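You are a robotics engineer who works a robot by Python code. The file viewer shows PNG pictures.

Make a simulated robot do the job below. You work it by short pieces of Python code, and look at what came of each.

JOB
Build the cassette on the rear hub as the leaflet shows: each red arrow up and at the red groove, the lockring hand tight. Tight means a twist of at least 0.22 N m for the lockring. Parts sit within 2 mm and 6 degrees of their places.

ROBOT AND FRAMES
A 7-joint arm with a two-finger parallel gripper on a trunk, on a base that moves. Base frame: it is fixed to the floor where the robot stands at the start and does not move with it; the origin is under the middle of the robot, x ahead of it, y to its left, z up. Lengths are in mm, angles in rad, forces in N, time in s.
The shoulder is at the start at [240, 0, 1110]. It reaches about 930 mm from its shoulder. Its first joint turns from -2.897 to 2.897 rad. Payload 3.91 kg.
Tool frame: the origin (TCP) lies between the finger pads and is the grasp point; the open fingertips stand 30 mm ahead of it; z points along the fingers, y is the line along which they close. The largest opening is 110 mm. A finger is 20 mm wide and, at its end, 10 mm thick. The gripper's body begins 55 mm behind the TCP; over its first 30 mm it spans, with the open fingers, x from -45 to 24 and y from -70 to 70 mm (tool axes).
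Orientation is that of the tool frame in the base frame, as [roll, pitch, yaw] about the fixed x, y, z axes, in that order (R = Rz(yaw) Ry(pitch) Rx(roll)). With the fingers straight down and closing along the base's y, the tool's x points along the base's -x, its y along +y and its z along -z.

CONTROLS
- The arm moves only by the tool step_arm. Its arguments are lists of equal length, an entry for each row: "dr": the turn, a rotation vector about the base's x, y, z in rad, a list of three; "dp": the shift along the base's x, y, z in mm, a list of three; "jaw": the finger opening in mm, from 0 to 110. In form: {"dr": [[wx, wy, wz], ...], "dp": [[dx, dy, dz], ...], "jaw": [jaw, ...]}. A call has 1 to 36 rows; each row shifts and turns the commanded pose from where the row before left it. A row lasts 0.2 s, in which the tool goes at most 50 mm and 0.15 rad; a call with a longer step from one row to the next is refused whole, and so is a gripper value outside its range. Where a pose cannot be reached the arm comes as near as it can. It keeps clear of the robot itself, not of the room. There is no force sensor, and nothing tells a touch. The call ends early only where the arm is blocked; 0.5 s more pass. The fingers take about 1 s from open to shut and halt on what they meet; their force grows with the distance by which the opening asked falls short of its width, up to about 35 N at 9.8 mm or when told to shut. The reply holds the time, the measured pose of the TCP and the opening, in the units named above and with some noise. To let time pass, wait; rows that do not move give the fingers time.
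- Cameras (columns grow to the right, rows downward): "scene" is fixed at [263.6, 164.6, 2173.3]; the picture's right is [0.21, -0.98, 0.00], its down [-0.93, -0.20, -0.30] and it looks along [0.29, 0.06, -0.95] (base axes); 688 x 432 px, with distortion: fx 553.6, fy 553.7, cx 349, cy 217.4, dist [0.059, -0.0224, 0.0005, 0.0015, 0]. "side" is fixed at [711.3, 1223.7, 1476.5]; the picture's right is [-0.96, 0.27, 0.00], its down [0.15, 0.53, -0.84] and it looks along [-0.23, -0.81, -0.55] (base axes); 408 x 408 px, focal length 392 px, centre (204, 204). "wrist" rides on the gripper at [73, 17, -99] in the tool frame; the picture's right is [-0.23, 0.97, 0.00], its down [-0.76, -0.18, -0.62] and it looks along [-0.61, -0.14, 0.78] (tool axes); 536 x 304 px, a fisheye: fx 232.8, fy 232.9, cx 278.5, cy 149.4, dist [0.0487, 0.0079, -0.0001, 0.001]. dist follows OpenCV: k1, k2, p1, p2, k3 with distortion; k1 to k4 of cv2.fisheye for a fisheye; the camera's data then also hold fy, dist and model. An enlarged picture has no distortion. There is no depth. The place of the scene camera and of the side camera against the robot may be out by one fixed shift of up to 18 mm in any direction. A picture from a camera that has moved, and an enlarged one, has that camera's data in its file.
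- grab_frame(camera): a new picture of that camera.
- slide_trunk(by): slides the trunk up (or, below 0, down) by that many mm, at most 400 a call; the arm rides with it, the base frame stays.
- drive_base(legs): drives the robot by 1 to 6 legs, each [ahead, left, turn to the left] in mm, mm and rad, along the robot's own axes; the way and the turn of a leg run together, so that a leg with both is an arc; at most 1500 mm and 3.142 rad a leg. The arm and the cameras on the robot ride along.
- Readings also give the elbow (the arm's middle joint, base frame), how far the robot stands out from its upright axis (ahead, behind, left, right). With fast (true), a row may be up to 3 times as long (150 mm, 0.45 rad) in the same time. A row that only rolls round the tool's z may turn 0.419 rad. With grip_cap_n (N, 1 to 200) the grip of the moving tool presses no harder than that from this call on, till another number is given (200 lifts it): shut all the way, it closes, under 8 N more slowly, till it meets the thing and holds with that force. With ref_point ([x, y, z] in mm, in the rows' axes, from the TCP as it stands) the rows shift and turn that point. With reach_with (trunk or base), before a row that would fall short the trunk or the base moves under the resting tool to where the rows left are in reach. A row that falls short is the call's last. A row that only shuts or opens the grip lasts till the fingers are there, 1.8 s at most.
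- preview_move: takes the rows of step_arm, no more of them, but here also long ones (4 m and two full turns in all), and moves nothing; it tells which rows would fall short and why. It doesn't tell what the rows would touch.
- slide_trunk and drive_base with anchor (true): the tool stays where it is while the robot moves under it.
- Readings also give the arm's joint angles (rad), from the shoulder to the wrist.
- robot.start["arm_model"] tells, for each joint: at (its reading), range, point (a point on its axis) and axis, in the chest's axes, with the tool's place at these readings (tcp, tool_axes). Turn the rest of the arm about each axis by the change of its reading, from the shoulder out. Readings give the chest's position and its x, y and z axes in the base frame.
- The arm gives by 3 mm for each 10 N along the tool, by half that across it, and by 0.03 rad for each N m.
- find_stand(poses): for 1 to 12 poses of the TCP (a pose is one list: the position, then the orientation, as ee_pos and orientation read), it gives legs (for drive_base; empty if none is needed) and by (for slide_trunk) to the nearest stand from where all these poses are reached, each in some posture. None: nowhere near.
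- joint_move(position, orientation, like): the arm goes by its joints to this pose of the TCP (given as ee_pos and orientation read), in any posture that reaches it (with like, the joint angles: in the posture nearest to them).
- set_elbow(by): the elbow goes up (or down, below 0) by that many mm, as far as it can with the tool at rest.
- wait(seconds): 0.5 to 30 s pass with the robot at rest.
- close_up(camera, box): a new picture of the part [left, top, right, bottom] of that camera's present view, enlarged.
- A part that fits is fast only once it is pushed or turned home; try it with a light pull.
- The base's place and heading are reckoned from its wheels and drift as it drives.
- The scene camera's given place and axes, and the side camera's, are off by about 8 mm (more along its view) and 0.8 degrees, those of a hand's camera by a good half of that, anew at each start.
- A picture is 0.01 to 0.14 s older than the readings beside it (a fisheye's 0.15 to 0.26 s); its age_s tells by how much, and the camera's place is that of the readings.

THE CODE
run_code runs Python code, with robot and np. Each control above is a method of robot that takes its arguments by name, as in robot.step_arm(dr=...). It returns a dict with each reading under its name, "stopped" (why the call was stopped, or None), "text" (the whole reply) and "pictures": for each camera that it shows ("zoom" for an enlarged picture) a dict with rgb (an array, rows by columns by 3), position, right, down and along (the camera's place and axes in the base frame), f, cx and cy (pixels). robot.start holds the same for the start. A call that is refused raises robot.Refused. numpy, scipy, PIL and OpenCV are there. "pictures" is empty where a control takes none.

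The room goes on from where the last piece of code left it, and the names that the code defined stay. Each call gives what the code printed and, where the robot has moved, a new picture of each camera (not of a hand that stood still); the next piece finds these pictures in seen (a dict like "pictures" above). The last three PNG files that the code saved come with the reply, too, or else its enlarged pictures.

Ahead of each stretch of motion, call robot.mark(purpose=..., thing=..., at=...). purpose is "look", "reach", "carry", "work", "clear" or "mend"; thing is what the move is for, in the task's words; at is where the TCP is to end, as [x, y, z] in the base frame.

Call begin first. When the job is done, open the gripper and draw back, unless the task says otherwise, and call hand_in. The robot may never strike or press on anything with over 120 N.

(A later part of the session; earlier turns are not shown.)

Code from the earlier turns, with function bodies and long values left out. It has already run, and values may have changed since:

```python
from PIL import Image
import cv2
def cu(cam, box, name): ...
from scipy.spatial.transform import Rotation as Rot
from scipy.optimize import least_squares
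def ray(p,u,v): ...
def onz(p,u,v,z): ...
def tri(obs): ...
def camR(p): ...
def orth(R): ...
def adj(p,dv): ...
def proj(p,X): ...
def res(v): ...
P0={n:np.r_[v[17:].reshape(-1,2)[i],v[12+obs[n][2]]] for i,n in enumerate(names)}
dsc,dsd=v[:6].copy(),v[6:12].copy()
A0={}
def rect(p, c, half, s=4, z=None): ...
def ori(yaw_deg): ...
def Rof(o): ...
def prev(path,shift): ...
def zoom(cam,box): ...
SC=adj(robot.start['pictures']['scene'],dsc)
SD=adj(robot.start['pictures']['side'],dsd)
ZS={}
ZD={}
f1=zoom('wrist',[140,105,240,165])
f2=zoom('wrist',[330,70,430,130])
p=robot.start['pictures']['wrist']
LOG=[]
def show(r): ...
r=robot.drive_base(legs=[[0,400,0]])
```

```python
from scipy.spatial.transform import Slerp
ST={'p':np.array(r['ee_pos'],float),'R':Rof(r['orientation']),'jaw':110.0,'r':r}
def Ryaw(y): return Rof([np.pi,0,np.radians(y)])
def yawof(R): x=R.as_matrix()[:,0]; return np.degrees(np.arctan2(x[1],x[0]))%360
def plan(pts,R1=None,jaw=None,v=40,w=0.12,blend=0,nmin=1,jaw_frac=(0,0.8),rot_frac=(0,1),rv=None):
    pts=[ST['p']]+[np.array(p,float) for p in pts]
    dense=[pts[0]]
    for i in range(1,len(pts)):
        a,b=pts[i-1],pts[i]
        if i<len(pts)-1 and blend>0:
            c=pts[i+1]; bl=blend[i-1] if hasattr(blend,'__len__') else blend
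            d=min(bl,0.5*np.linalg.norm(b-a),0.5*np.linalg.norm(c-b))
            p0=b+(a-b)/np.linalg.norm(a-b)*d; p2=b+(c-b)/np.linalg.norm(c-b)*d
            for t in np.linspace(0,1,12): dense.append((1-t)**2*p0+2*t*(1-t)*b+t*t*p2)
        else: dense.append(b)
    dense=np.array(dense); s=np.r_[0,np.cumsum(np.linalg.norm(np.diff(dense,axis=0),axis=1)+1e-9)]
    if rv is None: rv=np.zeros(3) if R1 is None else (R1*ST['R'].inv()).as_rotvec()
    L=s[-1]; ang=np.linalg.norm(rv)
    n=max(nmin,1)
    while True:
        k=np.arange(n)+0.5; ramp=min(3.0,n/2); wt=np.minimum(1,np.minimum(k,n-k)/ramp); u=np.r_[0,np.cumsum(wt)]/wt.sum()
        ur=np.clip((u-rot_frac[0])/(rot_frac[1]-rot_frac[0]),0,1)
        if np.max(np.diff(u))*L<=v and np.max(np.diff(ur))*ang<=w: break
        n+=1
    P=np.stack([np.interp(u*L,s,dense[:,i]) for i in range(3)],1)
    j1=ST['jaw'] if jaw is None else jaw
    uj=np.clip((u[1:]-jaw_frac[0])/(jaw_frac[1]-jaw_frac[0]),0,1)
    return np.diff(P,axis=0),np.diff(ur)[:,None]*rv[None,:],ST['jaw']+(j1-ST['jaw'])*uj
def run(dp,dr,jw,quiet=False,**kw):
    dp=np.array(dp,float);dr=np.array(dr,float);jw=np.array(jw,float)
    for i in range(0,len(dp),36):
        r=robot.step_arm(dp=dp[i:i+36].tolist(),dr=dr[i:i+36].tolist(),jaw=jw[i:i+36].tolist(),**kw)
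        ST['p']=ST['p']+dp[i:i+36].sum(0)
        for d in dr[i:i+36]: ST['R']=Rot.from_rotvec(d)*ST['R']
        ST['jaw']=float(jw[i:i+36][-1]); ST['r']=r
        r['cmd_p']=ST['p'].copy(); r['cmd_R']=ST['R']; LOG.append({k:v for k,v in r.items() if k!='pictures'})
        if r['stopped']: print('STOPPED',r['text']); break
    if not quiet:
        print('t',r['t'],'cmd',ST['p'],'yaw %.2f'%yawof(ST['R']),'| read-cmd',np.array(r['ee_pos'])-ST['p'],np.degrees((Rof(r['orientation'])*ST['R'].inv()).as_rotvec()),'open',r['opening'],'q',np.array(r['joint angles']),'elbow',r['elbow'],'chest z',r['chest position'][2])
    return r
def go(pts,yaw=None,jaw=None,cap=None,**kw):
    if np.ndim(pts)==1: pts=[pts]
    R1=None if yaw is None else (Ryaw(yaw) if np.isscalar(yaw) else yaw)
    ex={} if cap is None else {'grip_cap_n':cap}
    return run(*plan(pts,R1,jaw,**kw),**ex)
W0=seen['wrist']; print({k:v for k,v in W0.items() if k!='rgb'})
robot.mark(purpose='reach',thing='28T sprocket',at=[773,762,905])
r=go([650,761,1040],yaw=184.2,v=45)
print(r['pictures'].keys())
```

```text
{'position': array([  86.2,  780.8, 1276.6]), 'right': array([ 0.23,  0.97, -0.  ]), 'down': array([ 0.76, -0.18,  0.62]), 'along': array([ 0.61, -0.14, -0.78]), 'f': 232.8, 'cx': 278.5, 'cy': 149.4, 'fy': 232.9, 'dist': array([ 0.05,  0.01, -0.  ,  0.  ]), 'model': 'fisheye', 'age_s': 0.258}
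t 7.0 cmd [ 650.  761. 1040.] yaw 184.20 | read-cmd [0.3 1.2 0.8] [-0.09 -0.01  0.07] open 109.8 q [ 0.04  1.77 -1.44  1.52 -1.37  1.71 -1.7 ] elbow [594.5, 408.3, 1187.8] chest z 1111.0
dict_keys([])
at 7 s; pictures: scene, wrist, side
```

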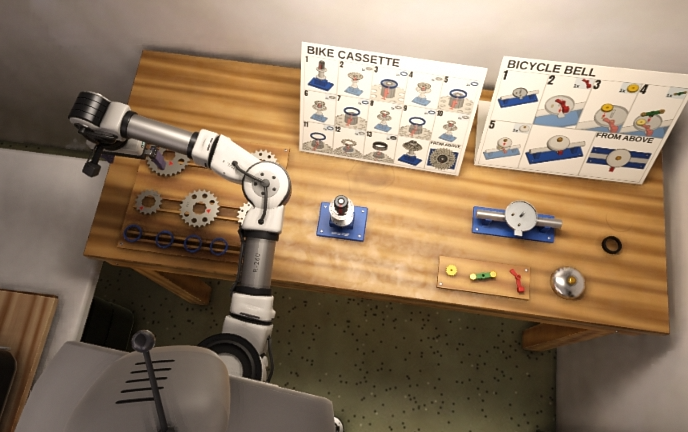

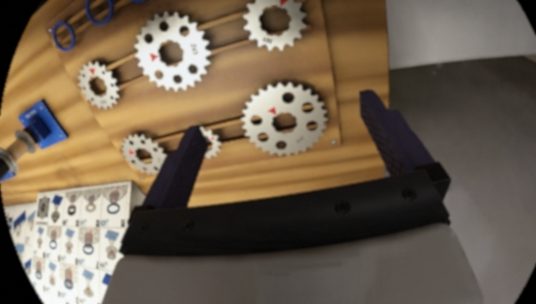

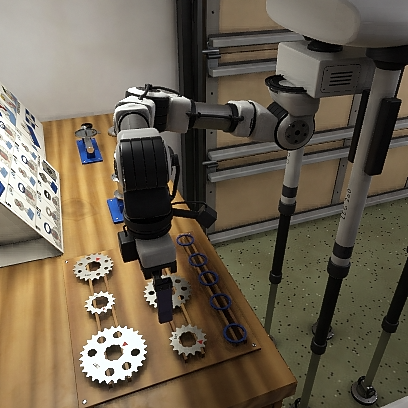

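```python
STA=[]
def station(name):
    w=robot.grab_frame(camera='wrist')['pictures']['wrist']
    s={'name':name,'w':w,'r':{k:v for k,v in ST['r'].items() if k!='pictures'},'cmd_p':ST['p'].copy(),'cmd_R':ST['R'],'z':{}}
    STA.append(s)
    for nm,p,R in [('read',np.array(s['r']['ee_pos']),Rof(s['r']['orientation'])),('cmd',s['cmd_p'],s['cmd_R'])]:
        print(nm,'cam in tool',R.inv().apply(w['position']-p),np.degrees(Rot.from_matrix(R.inv().as_matrix()@orth(camR(w))).as_euler('xyz')))
    return s
def wz(s,key,u,v,hw,hh=None):
    hh=hw if hh is None else hh
    box=[max(0,u-hw),max(0,v-hh),min(536,u+hw),min(304,v+hh)]
    s['z'][key]=zoom('wrist',box); return s['z'][key]
def save(name,*ims):
    ims=[i['rgb'] if isinstance(i,dict) else i for i in ims]
    h=max(i.shape[0] for i in ims)
    Image.fromarray(np.hstack([np.pad(i,((0,h-i.shape[0]),(0,0),(0,0))) for i in ims])).save(name)
s=station('h0')
wz(s,'28',285,118,48);wz(s,'24',172,52,45);wz(s,'16',275,28,38,28);wz(s,'18',99,84,30);wz(s,'21',143,153,28);wz(s,'hub',28,150,28,45);wz(s,'sp',82,27,42,27)
for k,z in s['z'].items(): print(k,z['rgb'].shape,z['f'],z['cx'],z['cy'],z['along'])
save('w1.png',s['z']['28'],s['z']['24']);save('w2.png',s['z']['18'],s['z']['hub'])
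ZD['hand0']=zoom('side',[130,255,200,325]); save('w3.png',ZD['hand0'],s['z']['16'])
```

```text
read cam in tool [ 74.26  16.62 -97.93] [-38.54   0.01 103.21]
cmd cam in tool [ 73.89  17.86 -98.7 ] [-38.56  -0.08 103.14]
28 (536, 536, 3) 1239.2 230.7 444.9 [ 0.62 -0.1  -0.78]
24 (536, 536, 3) 941.3 793.5 750.4 [ 0.62 -0.1  -0.78]
16 (536, 536, 3) 1436.2 292.9 1096.9 [ 0.62 -0.1  -0.78]
18 (536, 536, 3) 1036.0 1295.6 652.8 [ 0.62 -0.1  -0.78]
21 (536, 536, 3) 1621.7 1333.5 238.3 [ 0.62 -0.1  -0.78]
hub (536, 536, 3) 125.0 267.8 267.8 [ 0.62 -0.1  -0.78]
sp (536, 536, 3) 325.2 697.1 697.1 [ 0.62 -0.1  -0.78]
at 7 s; pictures: w1.png, w2.png, w3.png
```

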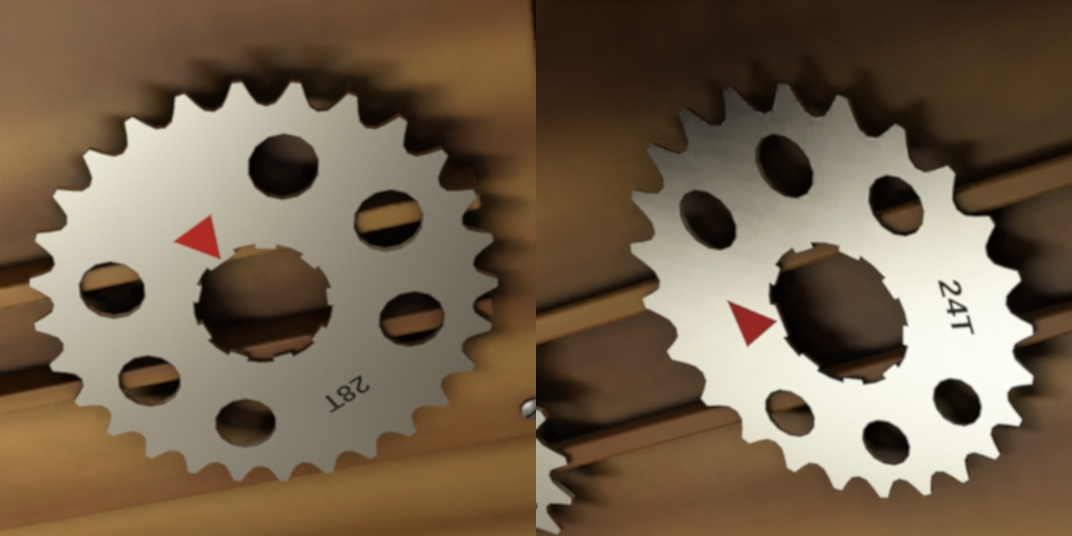

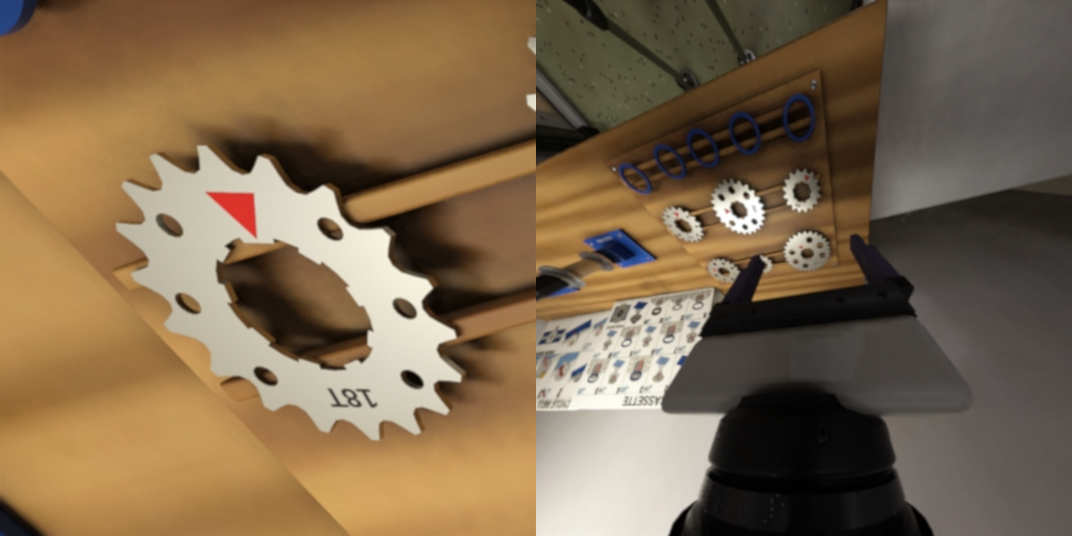

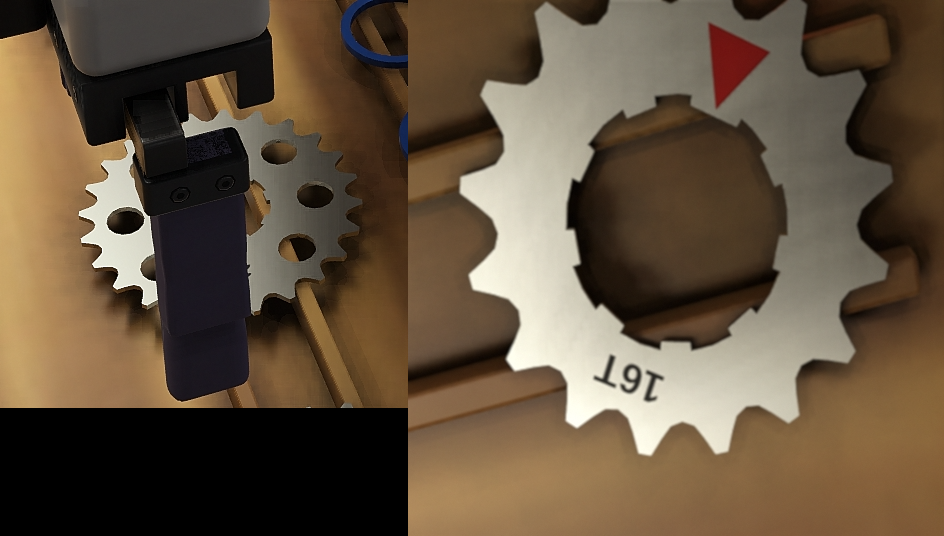

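```python
z=s['z']['28']
# holes: angle from arrow (ccw from above), pixel
hp={45:(283,166),90:(388,219),135:(412,318),225:(245,423),270:(149,380),315:(112,289)}
def pose_pts(v,pts): return Rot.from_rotvec([v[3],v[4],0]).apply(Rot.from_euler('z',v[5]).apply(pts))+v[:3]
rh=37.3
for sg in (1,-1):
    pts=np.array([[rh*np.cos(np.radians(sg*a)),rh*np.sin(np.radians(sg*a)),0] for a in hp])
    f=least_squares(lambda v:np.r_[(proj(z,pose_pts(v,pts))-np.array(list(hp.values()))).ravel(),v[3:5]*200],[742,760,878,0,0,np.radians(210)])
    print(sg,f.x[:3],np.degrees(f.x[3:]),np.abs(f.fun).max())
    if sg==1 or f.cost<best.cost: best=f
def rectp(p,v,half,s=4,dz=0):
    n=int(2*half*s); g=(np.arange(n)+0.5)/s-half
    L=np.stack([g[None,:]+0*g[:,None],-g[:,None]+0*g[None,:],np.full((n,n),dz)],-1).reshape(-1,3)
    uv=proj(p,pose_pts(v,L)).reshape(n,n,2).astype(np.float32)-0.5
    return cv2.remap(p['rgb'],uv[...,0],uv[...,1],cv2.INTER_CUBIC)
v28=best.x
save('r1.png',rectp(z,v28,62.5,8)); save('r2.png',rectp(z,v28,25,20))
```

```text
1 [ 1922.15   630.09 -1039.77] [ -3.97   3.35 368.52] 144.5529029909498
-1 [737.81 755.46 877.44] [  0.07   0.01 209.78] 0.6267472573728128
at 7 s; pictures: r1.png, r2.png
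```

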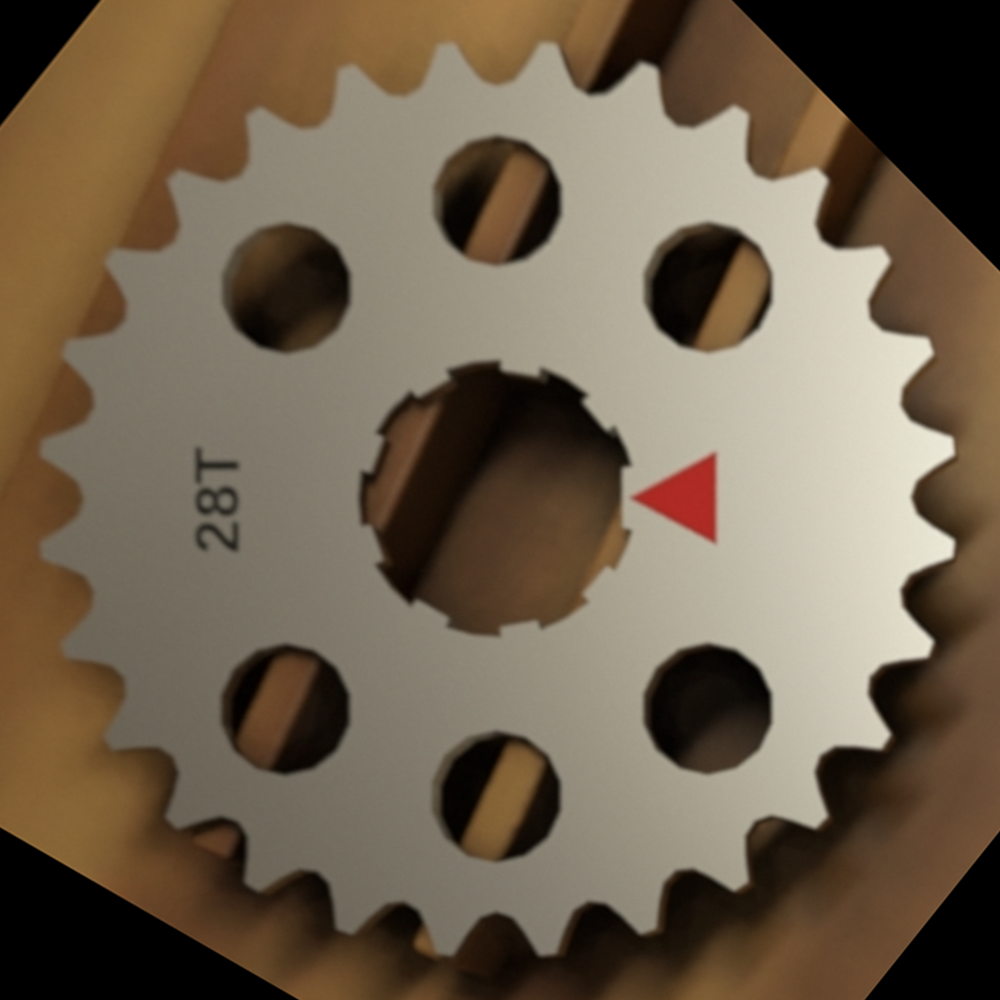

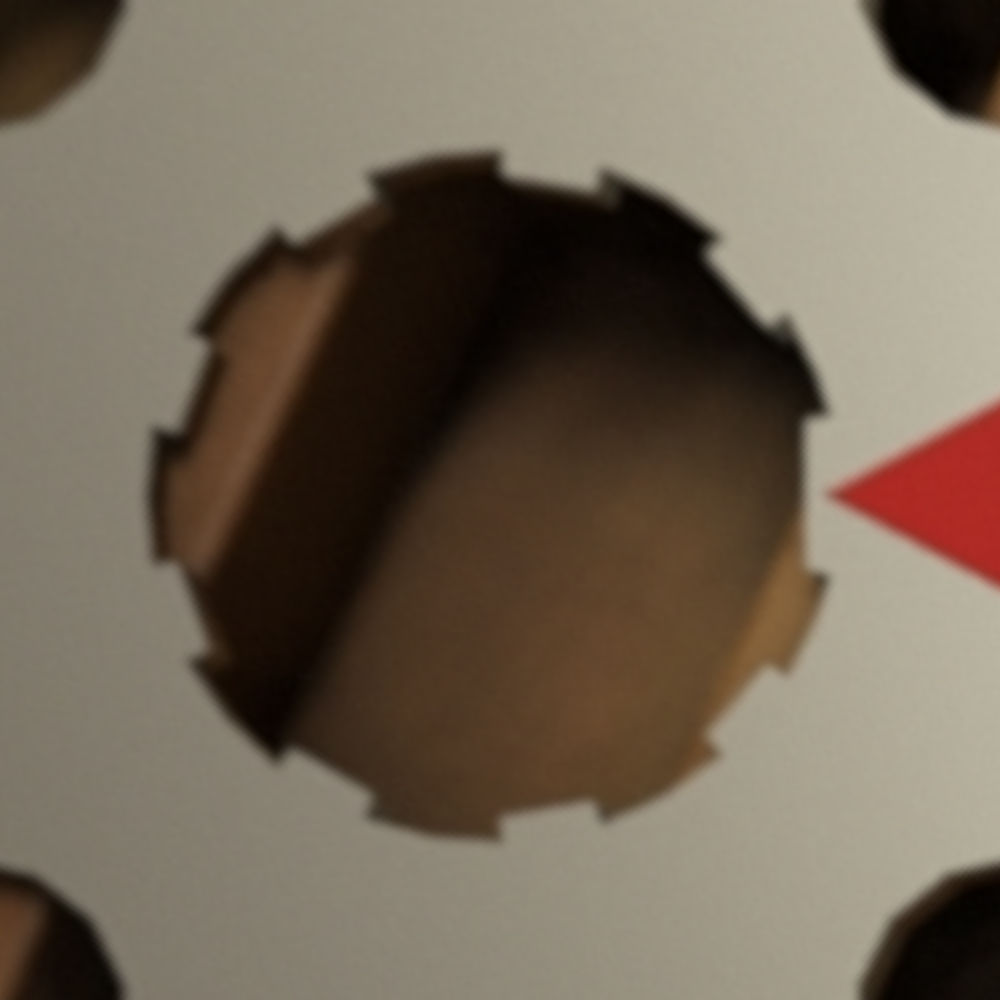

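```python
r=go([[769,761,975],[769,761,935]],yaw=190.5,v=35,blend=30)
s=station('h1')
```

```text
t 8.9 cmd [769. 761. 935.] yaw 190.50 | read-cmd [-0.4  1.9  0.7] [-0.09 -0.02 -0.15] open 109.8 q [-0.06  1.63 -1.58  1.12 -1.52  1.59 -2.15] elbow [597.6, 445.1, 1133.1] chest z 1111.0
read cam in tool [ 73.52  17.54 -98.83] [-38.54   0.08 103.26]
cmd cam in tool [ 73.52  19.83 -99.5 ] [-38.56  -0.01 103.41]
at 9 s; pictures: scene, wrist, side
```

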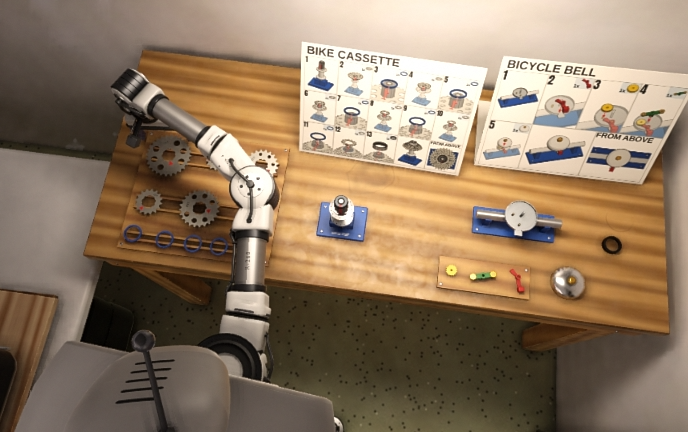

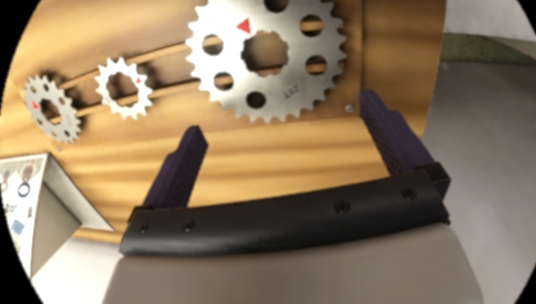

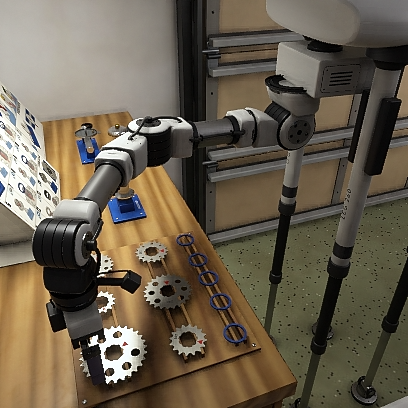

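```python
wz(s,'28',266,55,85,70);wz(s,'14',125,87,36);wz(s,'28b',266,52,30);wz(s,'21',54,107,32,40)
wz(s,'fL',195,140,22);wz(s,'fR',368,105,22)
ZD['hand1']=zoom('side',[70,315,150,395])
save('w1.png',s['z']['28'],s['z']['14']);save('w2.png',s['z']['fL'],s['z']['fR']);save('w3.png',ZD['hand1'],s['z']['21'])
for k,z in s['z'].items(): print(k,z['rgb'].shape,z['f'],z['cx'],z['cy'])
```

```text
28 (536, 536, 3) 617.7 310.8 538.4
14 (536, 536, 3) 1018.5 1092.5 614.0
28b (536, 536, 3) 1742.4 371.6 1052.8
21 (536, 536, 3) 703.4 1258.9 474.5
fL (536, 536, 3) 1999.5 1021.3 354.7
fR (536, 536, 3) 1999.5 -555.4 679.5
at 9 s; pictures: w1.png, w2.png, w3.png
```

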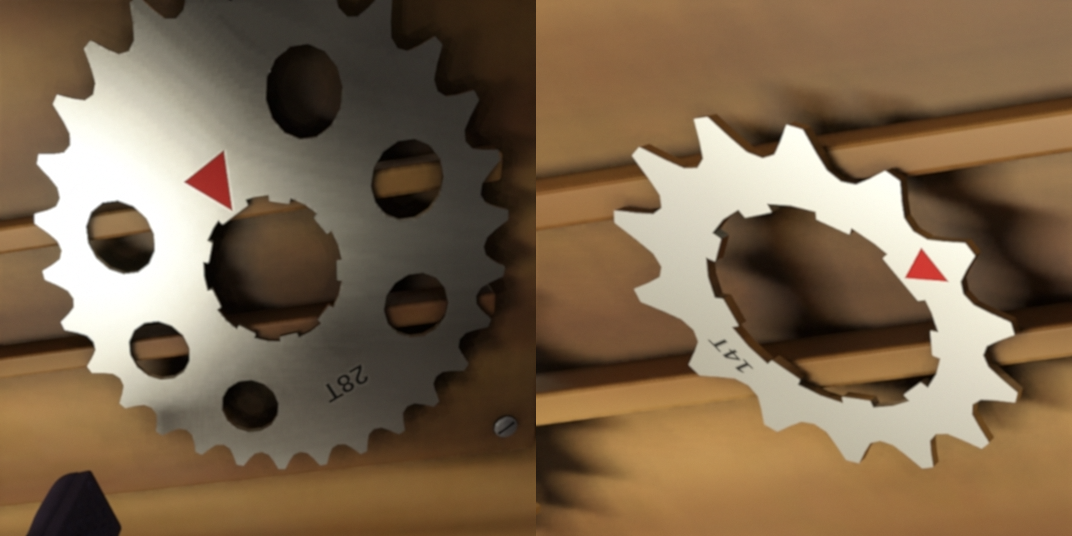

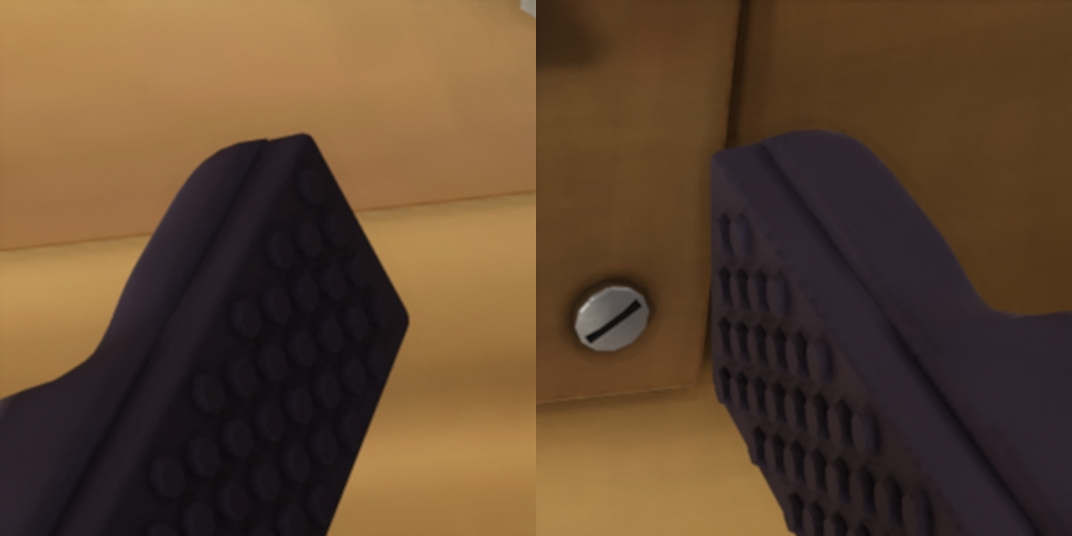

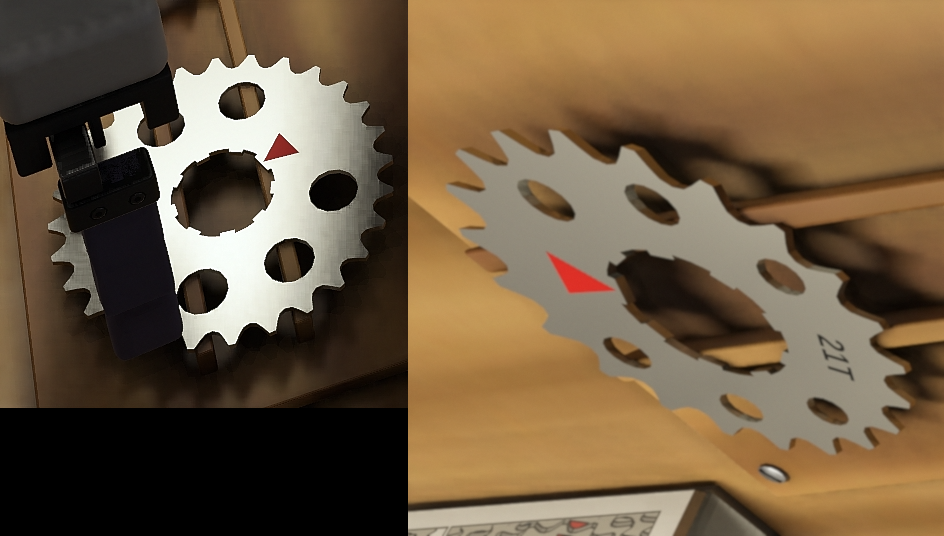

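```python
from scipy.ndimage import map_coordinates, gaussian_filter
def PR(N): return 6.35/np.sin(np.pi/N)
SH=np.array([1.8,0.085,3.2,0.36,4.0, 17.4,15.95,14.0,9.0])  # tip+,f1,c,f2,root-, bore R, tab R, wide half deg, narrow half deg
def pol(r,a): return np.array([r*np.cos(a),r*np.sin(a),0.0])
def sprocket_pts(N,sh=None,teeth=True,bore=True):
    sh=SH if sh is None else sh
    a,f1,c,f2,b,Rb,Rt,hw,hn=sh; R=PR(N); p=2*np.pi/N; P=[];Nn=[]
    def seg(A,B,ts,sgn=1):
        d=B-A; n=np.array([d[1],-d[0],0])/np.linalg.norm(d)*sgn
        for t in ts: P.append(A+d*t);Nn.append(n)
    if teeth:
        for k in range(N):
            t=(k+0.5)*p
            seg(pol(R-c,t-f2*p),pol(R+a,t-f1*p),[.25,.5,.75]); seg(pol(R+a,t-f1*p),pol(R+a,t+f1*p),[.5]); seg(pol(R+a,t+f1*p),pol(R-c,t+f2*p),[.25,.5,.75])
            seg(pol(R-c,t+f2*p),pol(R-b,t+.5*p),[.5]); seg(pol(R-b,t+.5*p),pol(R-c,t+p-f2*p),[.5])
    if bore:
        for k in range(9):
            t=np.radians(40*k); h=np.radians(hw if k==0 else hn); h2=np.radians(hw if k==8 else hn)
            seg(pol(Rt,t-h),pol(Rt,t+h),[.25,.5,.75],-1)
            seg(pol(Rt,t+h),pol(Rb,t+h),[.5],-1); seg(pol(Rb,t-h),pol(Rt,t-h),[.5],-1)
            for u in (.25,.5,.75):
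                an=t+h+(np.radians(40)-h-h2)*u; P.append(pol(Rb,an)); Nn.append(-pol(1,an))
    return np.array(P),np.array(Nn)
def prep(p,sig=0.8):
    if '_f' not in p: p['_f']=np.stack([gaussian_filter(p['rgb'][...,c].astype(float),sig) for c in range(3)],-1)
    return p['_f']
def normals2d(cam,X,Nw,Tw):
    uv=proj(cam,X); t=proj(cam,X+0.05*Tw)-uv; t/=np.linalg.norm(t,axis=1)[:,None]+1e-12
    n=np.c_[t[:,1],-t[:,0]]; o=proj(cam,X+0.05*Nw)-uv
    return uv,n*np.sign((n*o).sum(1))[:,None]
def find_edges(img,uv,n,rad,thr=4.0,first=0.4):
    ts=np.arange(-rad-1,rad+1.01,0.5); S=uv[:,None,:]+ts[None,:,None]*n[:,None,:]-0.5
    H,W=img.shape[:2]; ok=(S[...,0].min(1)>1)&(S[...,0].max(1)<W-2)&(S[...,1].min(1)>1)&(S[...,1].max(1)<H-2)
    prof=np.stack([map_coordinates(img[...,c],[S[...,1],S[...,0]],order=1,mode='nearest') for c in range(3)],-1)
    g=np.linalg.norm(prof[:,2:]-prof[:,:-2],axis=2); g=gaussian_filter(g,(0,1.0)); tt=ts[1:-1]
    E=np.full(uv.shape,np.nan)
    for i in np.where(ok)[0]:
        gi=g[i]; pk=np.where((gi[1:-1]>=gi[:-2])&(gi[1:-1]>gi[2:])&(gi[1:-1]>max(thr,first*gi.max())))[0]+1
        if len(pk)==0: continue
        j=pk[0]; d=0.5*(gi[j-1]-gi[j+1])/(gi[j-1]-2*gi[j]+gi[j+1]-1e-9)
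        E[i]=uv[i]+(tt[j]+0.5*d)*n[i]
    return E
def rotv(v): return Rot.from_rotvec([v[3],v[4],0])*Rot.from_euler('z',v[5])
def measure(cam,v,P,Nn,rad,mask=None,**kw):
    R=rotv(v); X=R.apply(P)+v[:3]; Nw=R.apply(Nn); Tw=R.apply(np.cross([0,0,1.],Nn))
    uv,n=normals2d(cam,X,Nw,Tw); E=find_edges(prep(cam),uv,n,rad,**kw); ok=~np.isnan(E[:,0])
    if mask is not None: ok&=mask(cam,uv,X)
    return ok,E,n
def fit(cams,v,P,Nn,rads=(10,6,4,3),free=(0,1,2,3,4,5),mask=None,bias=True,verbose=True,**kw):
    v=np.array(v,float); free=list(free); bb=np.zeros(len(cams))
    for cam in cams: prep(cam)
    for rad in rads:
        M=[measure(c,v,P,Nn,rad,mask,**kw) for c in cams]
        def rs(x):
            w=v.copy(); w[free]=x[:len(free)]; X=pose_pts(w,P); b=x[len(free):]
            return np.concatenate([((proj(c,X[ok])-E[ok])*n[ok]).sum(1)+b[i] for i,(c,(ok,E,n)) in enumerate(zip(cams,M))]+[b*(0.5 if bias else 100)])
        f=least_squares(rs,np.r_[v[free],bb],loss='cauchy',f_scale=max(0.6,rad/6),x_scale='jac'); v[free]=f.x[:len(free)]; bb=f.x[len(free):]
    if verbose: print('  fit',v[:3],np.degrees(v[3:]),'n',len(f.fun),'med',round(np.median(np.abs(f.fun)),2),'in1px',round(np.mean(np.abs(f.fun)<1),2),'bias',bb)
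    return v
def overlay(cam,X,col=(0,255,0),img=None,sc=1):
    im=cam['rgb'].copy() if img is None else img
    if sc!=1 and img is None: im=cv2.resize(im,None,fx=sc,fy=sc,interpolation=cv2.INTER_CUBIC)
    for u,w in proj(cam,X)*sc:
        if np.isfinite(u) and abs(u)<5000 and abs(w)<5000: cv2.circle(im,(int((u-.5)*16),int((w-.5)*16)),14,col,-1,cv2.LINE_AA,4)
    return im
P,Nn=sprocket_pts(28)
va=fit([STA[0]['z']['28']],v28+[0,0,-3,0,0,0],P,Nn,rads=(12,8,5,3))
vb=fit([STA[1]['z']['28']],va,P,Nn,rads=(14,12,8,5,3))
save('w1.png',overlay(STA[0]['z']['28'],pose_pts(va,P)),overlay(STA[1]['z']['28'],pose_pts(vb,P)))
```

```text
fit [740.76 755.2  873.41] [  0.32   0.21 209.86] n 325 med 0.4 in1px 0.99 bias [-1.]
  fit [737.67 755.24 870.22] [  0.35   0.22 209.78] n 295 med 0.43 in1px 0.94 bias [-0.98]
at 9 s; pictures: w1.png
```

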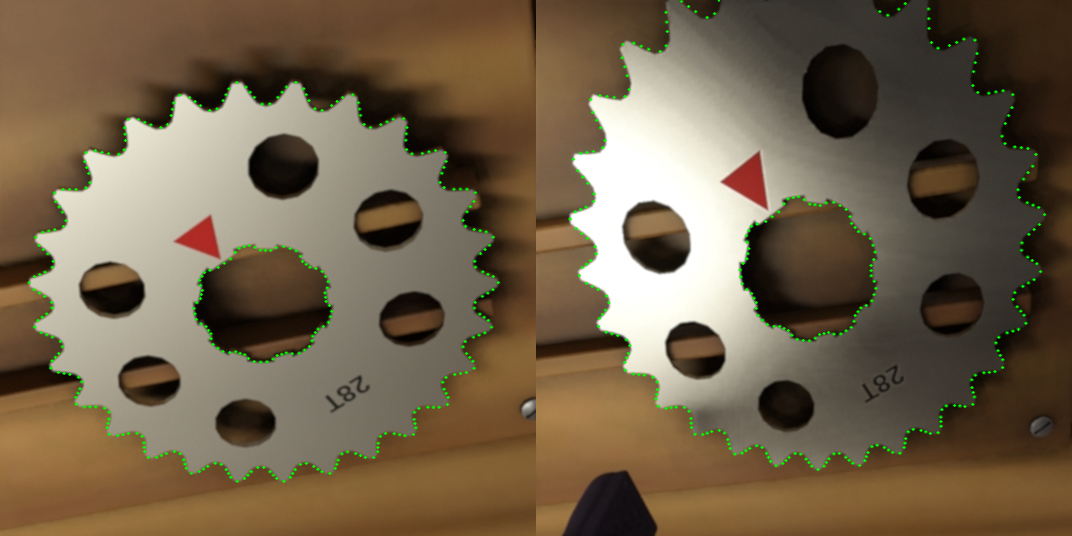

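```python
off=np.array([-2.5,-5,-5.0])
VS={}
def init_from(cam,N,c_uv,a_uv,z):
    c=onz(cam,*c_uv,z); a=onz(cam,*a_uv,z)-c; return np.r_[c,0,0,np.arctan2(a[1],a[0])]
items=[]
for si,key,N,cuv,auv in [(0,'24',24,(302,312),(215,323)),(0,'16',16,(270,222),(323,61)),(0,'18',18,(292,300),(239,208)),(1,'14',14,(283,303),(389,269)),(1,'21',21,(285,310),(169,279))]:
    cam=STA[si]['z'][key]; v=init_from(cam,N,cuv,auv,873.4 if si==0 else 870.2); v[5]=np.radians(A0[key])
    P,Nn=sprocket_pts(N)
    v=fit([cam],v,P,Nn,rads=(16,14,12,8),free=(0,1,5),verbose=False)
    v=fit([cam],v,P,Nn,rads=(8,6,5,3)); items.append((si,key,N,v))
    ims=overlay(cam,pose_pts(v,P)); VS[key]=ims
items+= [(0,'28',28,va),(1,'28',28,vb)]
save('w1.png',VS['24'],VS['16'],VS['18']);save('w2.png',VS['14'],VS['21'])
# tooth profile
import matplotlib; matplotlib.use('Agg'); import matplotlib.pyplot as plt
fig,ax=plt.subplots(1,2,figsize=(12,5))
for si,key,N,v in items:
    cam=STA[si]['z'][key]; P,Nn=sprocket_pts(N); ok,E,n=measure(cam,v,P,Nn,5)
    R=rotv(v); nz=R.apply([0,0,1.]); L=[]
    for e in E[ok]:
        o,d=ray(cam,*e); X=o+d*((v[:3]-o)@nz)/(d@nz); L.append(R.inv().apply(X-v[:3]))
    L=np.array(L); rr=np.hypot(L[:,0],L[:,1]); an=np.arctan2(L[:,1],L[:,0]); p=2*np.pi/N
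    t=rr>20; ax[0].plot(((an[t]/p)%1-.5),rr[t]-PR(N),'.',ms=3,label=key); ax[1].plot(np.degrees(an[~t]),rr[~t],'.',ms=4)
ax[0].legend();ax[0].grid();ax[1].grid();plt.tight_layout();plt.savefig('w3.png',dpi=80)
```

```text
fit [619.4  635.39 873.59] [  0.2    0.09 264.91] n 289 med 0.42 in1px 0.97 bias [-0.84]
  fit [608.27 763.94 875.01] [  0.26   0.2  149.87] n 193 med 0.63 in1px 0.76 bias [-1.35]
  fit [630.59 502.71 873.58] [  0.25   0.09 159.96] n 203 med 0.36 in1px 0.88 bias [-0.92]
  fit [753.32 628.86 868.74] [  0.44   0.57 107.47] n 57 med 0.32 in1px 0.84 bias [-1.1]
  fit [761.11 516.27 868.6 ] [  0.34   0.32 246.55] n 249 med 0.38 in1px 0.87 bias [-0.73]
Traceback (most recent call last):
  File "code19", line 16, in <module>
    import matplotlib; matplotlib.use('Agg'); import matplotlib.pyplot as plt
    ^^^^^^^^^^^^^^^^^
ModuleNotFoundError: No module named 'matplotlib'
at 9 s; pictures: w1.png, w2.png
```

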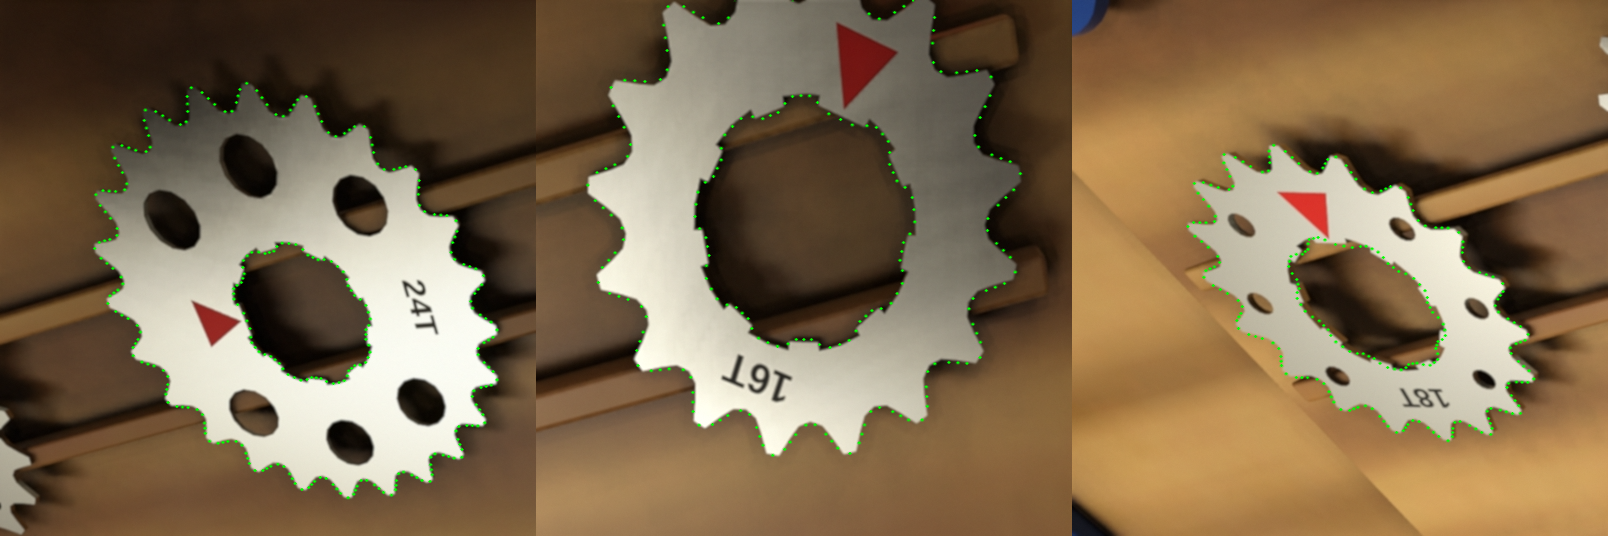

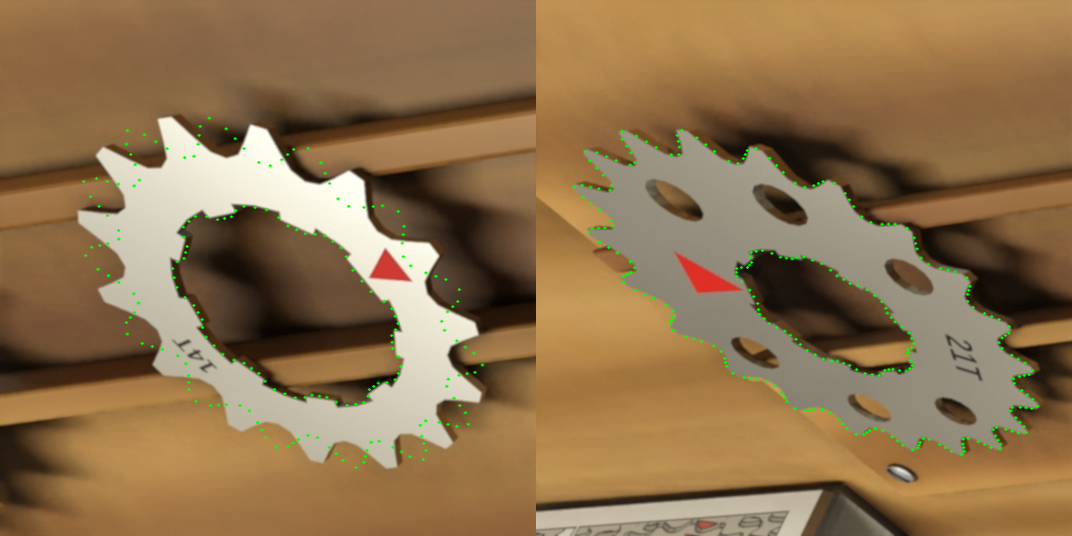

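```python
def sprocket_pts(N,sh=None,teeth=True,bore=True):
    sh=SH if sh is None else sh
    a,f1,c,f2,b,Rb,Rt,hw,hn=sh; R=PR(N); p=2*np.pi/N; P=[];Nn=[]
    def seg(A,B,ts,sgn=1):
        d=B-A; n=np.array([d[1],-d[0],0])/np.linalg.norm(d)*sgn
        for t in ts: P.append(A+d*t);Nn.append(n)
    if teeth:
        for k in range(N):
            t=(k+0.5)*p+np.pi/2
            seg(pol(R-c,t-f2*p),pol(R+a,t-f1*p),[.25,.5,.75]); seg(pol(R+a,t-f1*p),pol(R+a,t+f1*p),[.5]); seg(pol(R+a,t+f1*p),pol(R-c,t+f2*p),[.25,.5,.75])
            seg(pol(R-c,t+f2*p),pol(R-b,t+.5*p),[.5]); seg(pol(R-b,t+.5*p),pol(R-c,t+p-f2*p),[.5])
    if bore:
        for k in range(9):
            t=np.radians(40*k); h=np.radians(hw if k==0 else hn); h2=np.radians(hw if k==8 else hn)
            seg(pol(Rt,t-h),pol(Rt,t+h),[.25,.5,.75],-1)
            seg(pol(Rt,t+h),pol(Rb,t+h),[.5],-1); seg(pol(Rb,t-h),pol(Rt,t-h),[.5],-1)
            for u in (.25,.5,.75):
                an=t+h+(np.radians(40)-h-h2)*u; P.append(pol(Rb,an)); Nn.append(-pol(1,an))
    return np.array(P),np.array(Nn)
it2=[]
for si,key,N,v in items:
    v=v.copy()
    if N==18: v[5]+=np.radians(10)
    if N==21: v[5]-=np.radians(4.29)
    v=fit([STA[si]['z'][key]],v,*sprocket_pts(N),rads=(8,6,5,3)); it2.append([si,key,N,v])
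it2.append([1,'28b',28,fit([STA[1]['z']['28b']],vb,*sprocket_pts(28),rads=(10,8,6,5))])
items=it2
for rep in range(2):
    M=[measure(STA[si]['z'][key],v,*sprocket_pts(N),5) for si,key,N,v in items]
    def rs(x):
        out=[]
        for i,((si,key,N,v),(ok,E,n)) in enumerate(zip(items,M)):
            w=x[9+7*i:9+7*i+7]; P,_=sprocket_pts(N,x[:9])
            out.append(((proj(STA[si]['z'][key],pose_pts(w,P[ok]))-E[ok])*n[ok]).sum(1)+w[6])
        return np.concatenate(out)
    f=least_squares(rs,np.concatenate([SH]+[np.r_[i[3],-0.5] for i in items]),loss='cauchy',f_scale=0.5,x_scale='jac',max_nfev=15)
    SH=f.x[:9].copy()
    for i,it in enumerate(items): it[3]=f.x[9+7*i:9+7*i+6].copy()
print(np.round(SH,3).tolist(),np.median(np.abs(f.fun)))
for i,it in enumerate(items): print(it[0],it[1],it[3][:3],np.degrees(it[3][3:]),f.x[9+7*i+6])
```

```text
fit [619.4  635.39 873.59] [  0.2    0.09 264.91] n 289 med 0.42 in1px 0.97 bias [-0.84]
  fit [608.27 763.94 875.01] [  0.26   0.2  149.87] n 193 med 0.63 in1px 0.76 bias [-1.35]
  fit [630.67 502.23 873.11] [  0.28   0.13 169.94] n 235 med 0.35 in1px 0.95 bias [-0.72]
  fit [752.98 629.64 869.68] [  0.28   0.28 107.47] n 199 med 0.48 in1px 0.83 bias [-1.07]
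  fit [761.12 516.19 868.55] [  0.34   0.33 242.26] n 261 med 0.36 in1px 0.9 bias [-0.69]
  fit [740.76 755.2  873.41] [  0.32   0.21 209.86] n 325 med 0.4 in1px 0.99 bias [-1.]
  fit [737.67 755.24 870.22] [  0.35   0.22 209.78] n 295 med 0.43 in1px 0.94 bias [-0.98]
  fit [737.51 755.22 870.45] [  0.44   0.38 209.79] n 68 med 0.7 in1px 0.63 bias [-2.06]
[1.807, 0.081, 3.285, 0.338, 3.99, 17.433, 16.257, 13.898, 8.96] 0.24847791039961775
0 24 [619.39 635.39 873.59] [  0.2    0.1  264.91] -0.5
0 16 [608.26 763.94 874.91] [  0.33   0.3  149.85] -0.5
0 18 [630.67 502.23 873.11] [  0.27   0.13 169.94] -0.5
1 14 [752.98 629.64 869.68] [  0.3    0.3  107.47] -0.5
1 21 [761.12 516.2  868.55] [  0.33   0.34 242.26] -0.5
0 28 [740.76 755.19 873.4 ] [  0.33   0.25 209.86] -0.5
1 28 [737.67 755.24 870.19] [  0.35   0.26 209.78] -0.5
1 28b [762.16 756.11 922.83] [ 1.62e+02 -1.25e+03  1.68e+10] -0.5
at 9 s; pictures: none, as the robot has not moved
```

```python
items=items[:-1]
r=robot.wait(seconds=0.5); show(r); ST['r']=r
s=station('h1b'); wz(s,'28',266,55,85,70)
print(s['w']['position'],STA[1]['w']['position'])
vc=fit([s['z']['28']],vb,*sprocket_pts(28),rads=(14,12,8,5,3))
```

```text
stopped None t 9.4 pos [768.5, 763.0, 936.2] ori [-3.14, 0.001, -2.961] open 109.8 q [-0.063, 1.628, -1.574, 1.117, -1.518, 1.593, -2.143] elbow [597.6, 445.1, 1133.1] chest [140.2, 388.0, 1111.0] base [0.8, 384.7, -0.001]
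read cam in tool [ 73.52  17.55 -98.8 ] [-38.52   0.07 103.28]
cmd cam in tool [ 73.7   19.96 -99.9 ] [-38.59  -0.   103.43]
[ 692.9  767.2 1034.9] [ 693.1  767.1 1034.5]
  fit [737.71 755.69 874.39] [  0.28   0.4  209.75] n 295 med 0.22 in1px 1.0 bias [-0.45]
at 9 s; pictures: scene, wrist, side, 089_zoom.png
```

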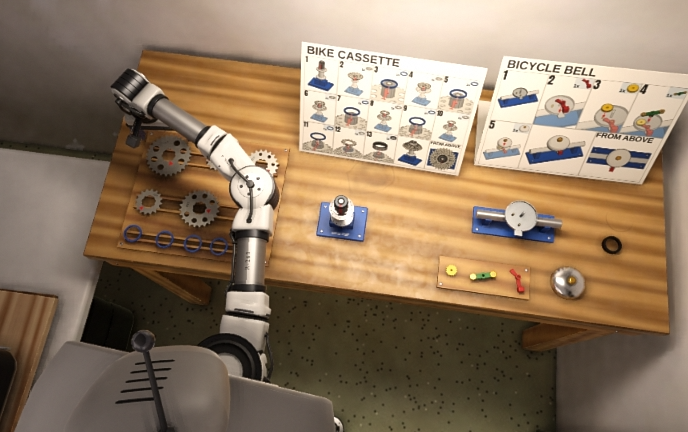

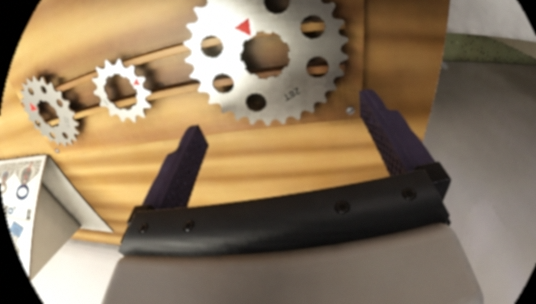

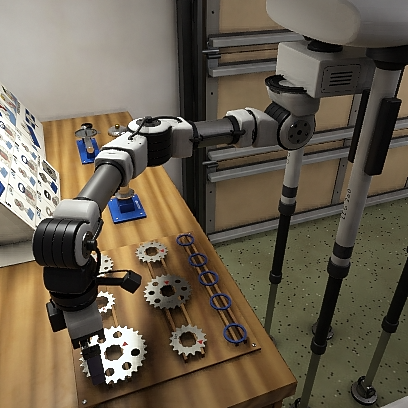

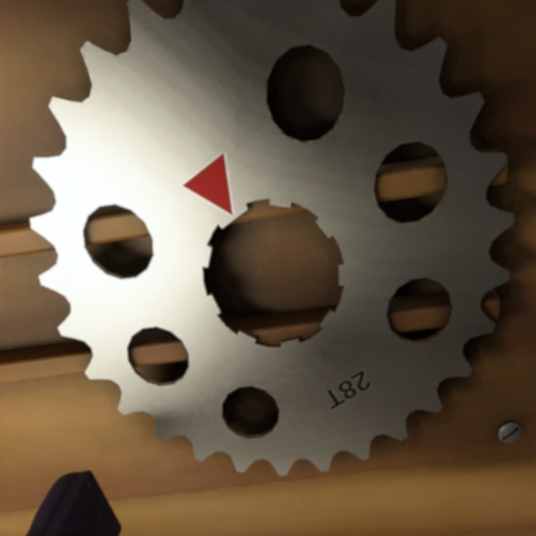

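```python
wz(s,'fL',195,140,22);wz(s,'fR',368,105,22);wz(s,'14',123,90,36);wz(s,'21',52,110,32,40);wz(s,'28b',266,55,30)
ZD['hand1']=zoom('side',[70,315,150,395])
v14=fit([s['z']['14']],[753,630,874,0,0,np.radians(107.5)],*sprocket_pts(14),rads=(16,14,12,8,5,3))
v21=fit([s['z']['21']],[761,516.5,873,0,0,np.radians(242.3)],*sprocket_pts(21),rads=(12,8,5,3))
vj=fit([s['z']['28'],s['z']['28b']],vc,*sprocket_pts(28),rads=(5,4))
RC0=Rot.from_euler('xyz',[-38.55,0,103.21],degrees=True); TC0=np.array([73.4,17.3,-98.9])
def toolpose(w):
    R=Rot.from_matrix(orth(camR(w)))*RC0.inv(); return np.array(w['position'])-R.apply(TC0),R
def incam(p,he):  # camera placed in the tool frame
    q={k:v for k,v in p.items()}; R=(Rot.from_rotvec(he[3:6])*RC0).as_matrix()
    q['position']=TC0+he[:3]; q['right'],q['down'],q['along']=R.T; return q
def finger_pts(w,side,zt=30.0,hw=10.0,far=True,rec=0.0):
    y=side*(w/2+rec); X=[];T=[];N=[]
    for x in np.linspace(-8,8,17): X.append([x,y,zt]);T.append([1,0,0]);N.append([0,-side,1])
    for d in np.linspace(0.9,2.1,5): X.append([hw,y+side*d,zt]);T.append([0,1,0]);N.append([1,0,1])
    if far:
        for z in np.linspace(zt-16,zt-1.5,15): X.append([-hw,y,z]);T.append([0,0,1]);N.append([-1,-side,0])
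    return np.array(X,float),np.array(T,float),np.array(N,float)
he=np.zeros(6)
pp=[(s['z']['fL'],[10,-54.9,30],(308,131)),(s['z']['fL'],[-10,-54.9,30],(411,321)),(s['z']['fR'],[10,54.9,30],(175,152)),(s['z']['fR'],[-10,54.9,30],(177,385))]
f=least_squares(lambda h:np.concatenate([proj(incam(c,h),np.array(X,float))[0]-uv for c,X,uv in pp]+[h[3:]*500]),he); print(f.x[:3],np.degrees(f.x[3:]),f.fun)
he=f.x
ims=[overlay(incam(s['z'][k],he),finger_pts(109.8,sd)[0]) for k,sd in (('fL',-1),('fR',1))]
save('w1.png',*[(255*(i/255.)**0.6).astype(np.uint8) for i in ims])
```

```text
fit [752.99 630.11 874.07] [  0.28   0.48 107.43] n 199 med 0.23 in1px 0.99 bias [-0.4]
  fit [761.07 516.56 873.  ] [  0.31   0.47 242.21] n 262 med 0.22 in1px 0.98 bias [-0.29]
  fit [737.68 755.65 874.29] [  0.36   0.31 209.76] n 368 med 0.27 in1px 0.98 bias [-0.4  -1.78]
[ 5.52  0.91 -3.83] [-0.03 -0.21 -0.04] [-0.74 -3.48  2.26  3.63 -0.33 -4.03 -0.97  4.49 -0.26 -1.87 -0.37]
at 9 s; pictures: w1.png
```

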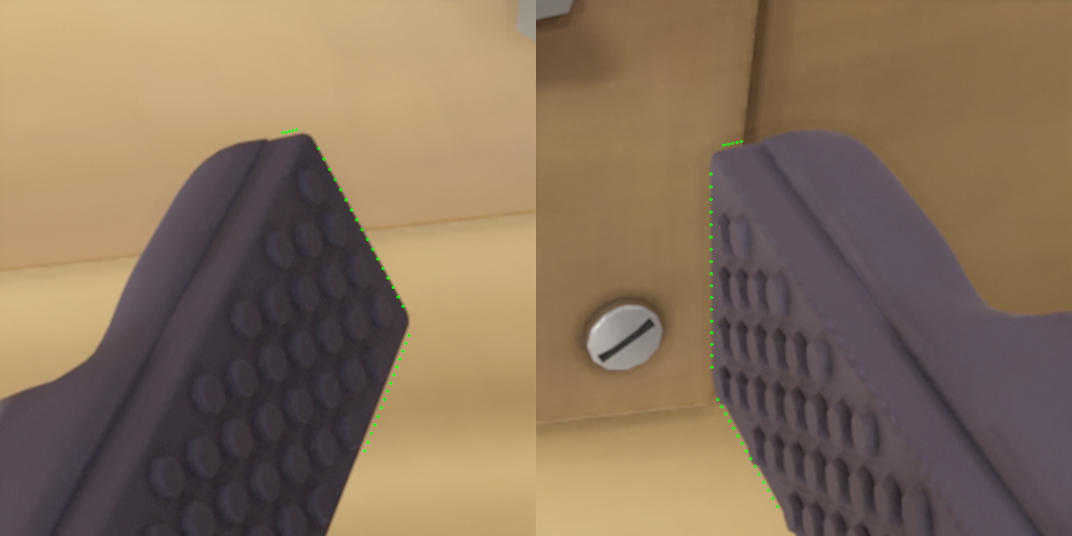

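```python
def finger_meas(cam,he,w,side,rad=7,rec=0.3,hw=9.7,far=True):
    X,T,N=finger_pts(w,side,hw=hw,rec=rec,far=far); c=incam(cam,he); uv,n=normals2d(c,X,N,T)
    E=find_edges(prep(cam),uv,n,rad,first=0.7); return ~np.isnan(E[:,0]),E,n
FD=[(s['z']['fL'],109.8,-1,True),(s['z']['fR'],109.8,1,False)]
def level_rot(w,tilt):  # hand-eye rotation (tool axes) that makes the seen tilt vanish
    p,R=toolpose(w); return R.inv().apply(-np.r_[tilt,0])
hr=level_rot(s['w'],np.radians([0.30,0.42])); print(np.degrees(hr))
for rec in (0,0.5):
    x=np.r_[he[:3],0,9.7]
    for rep in range(3):
        h=np.r_[x[:3],hr[:2],x[3]]
        M=[finger_meas(c,h,w,sd,rec=rec,hw=x[4],far=fr) for c,w,sd,fr in FD]
        def rs(x):
            h=np.r_[x[:3],hr[:2],x[3]]
            return np.concatenate([((proj(incam(c,h),finger_pts(w,sd,hw=x[4],rec=rec,far=fr)[0][ok])-E[ok])*n[ok]).sum(1) for (c,w,sd,fr),(ok,E,n) in zip(FD,M)])
        f=least_squares(rs,x,loss='cauchy',f_scale=1.0); x=f.x
    print(rec,x[:3],np.degrees(x[3]),x[4],np.median(np.abs(f.fun)),len(f.fun))
    if rec==0: HE=np.r_[x[:3],hr[:2],x[3]]
def world(p,w=None):
    tp,R=toolpose(p if w is None else w); q=incam(p,HE); Rm=R.as_matrix()
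    q['position']=tp+Rm@q['position']
    for k in ('right','down','along'): q[k]=Rm@q[k]
    return q
v=fit([world(s['z']['28'])],vc+[-5,0,4,0,0,0],*sprocket_pts(28),rads=(14,12,8,5,3)); V28=v
tp,R=toolpose(s['w']); print('tool',tp,yawof(R),'cmd',ST['p'])
print('in tool',R.inv().apply(v[:3]-tp))
im=rectp(world(s['z']['28']),np.r_[v[:3],0,0,np.radians(184.9)],75,6,dz=-2)
save('w1.png',im,rectp(adj(ZS['28'],dsc),np.r_[P0['28'],0,0,np.radians(184.9)],75,6,dz=-2))
```

```text
[ 0.37 -0.36 -0.  ]
numpy/_core/fromnumeric.py:3860: RuntimeWarning: Mean of empty slice.
  return _methods._mean(a, axis=axis, dtype=dtype,
numpy/_core/_methods.py:144: RuntimeWarning: invalid value encountered in scalar divide
  ret = ret.dtype.type(ret / rcount)
0 [494.26  24.65  -1.37] 2.427411255736135 498.68567091999785 nan 0
0.5 [  521.88  -594.04 -2548.16] 13.001911346873854 -993.0589442380084 nan 0
  fit [732.71 755.69 878.39] [  0.28   0.4  209.75] n 1 med 0.0 in1px 1.0 bias [0.]
tool [768.28 763.27 936.06] 190.2785648586465 cmd [769. 761. 935.]
in tool [36.4  -1.1  57.64]
at 9 s; pictures: w1.png
```

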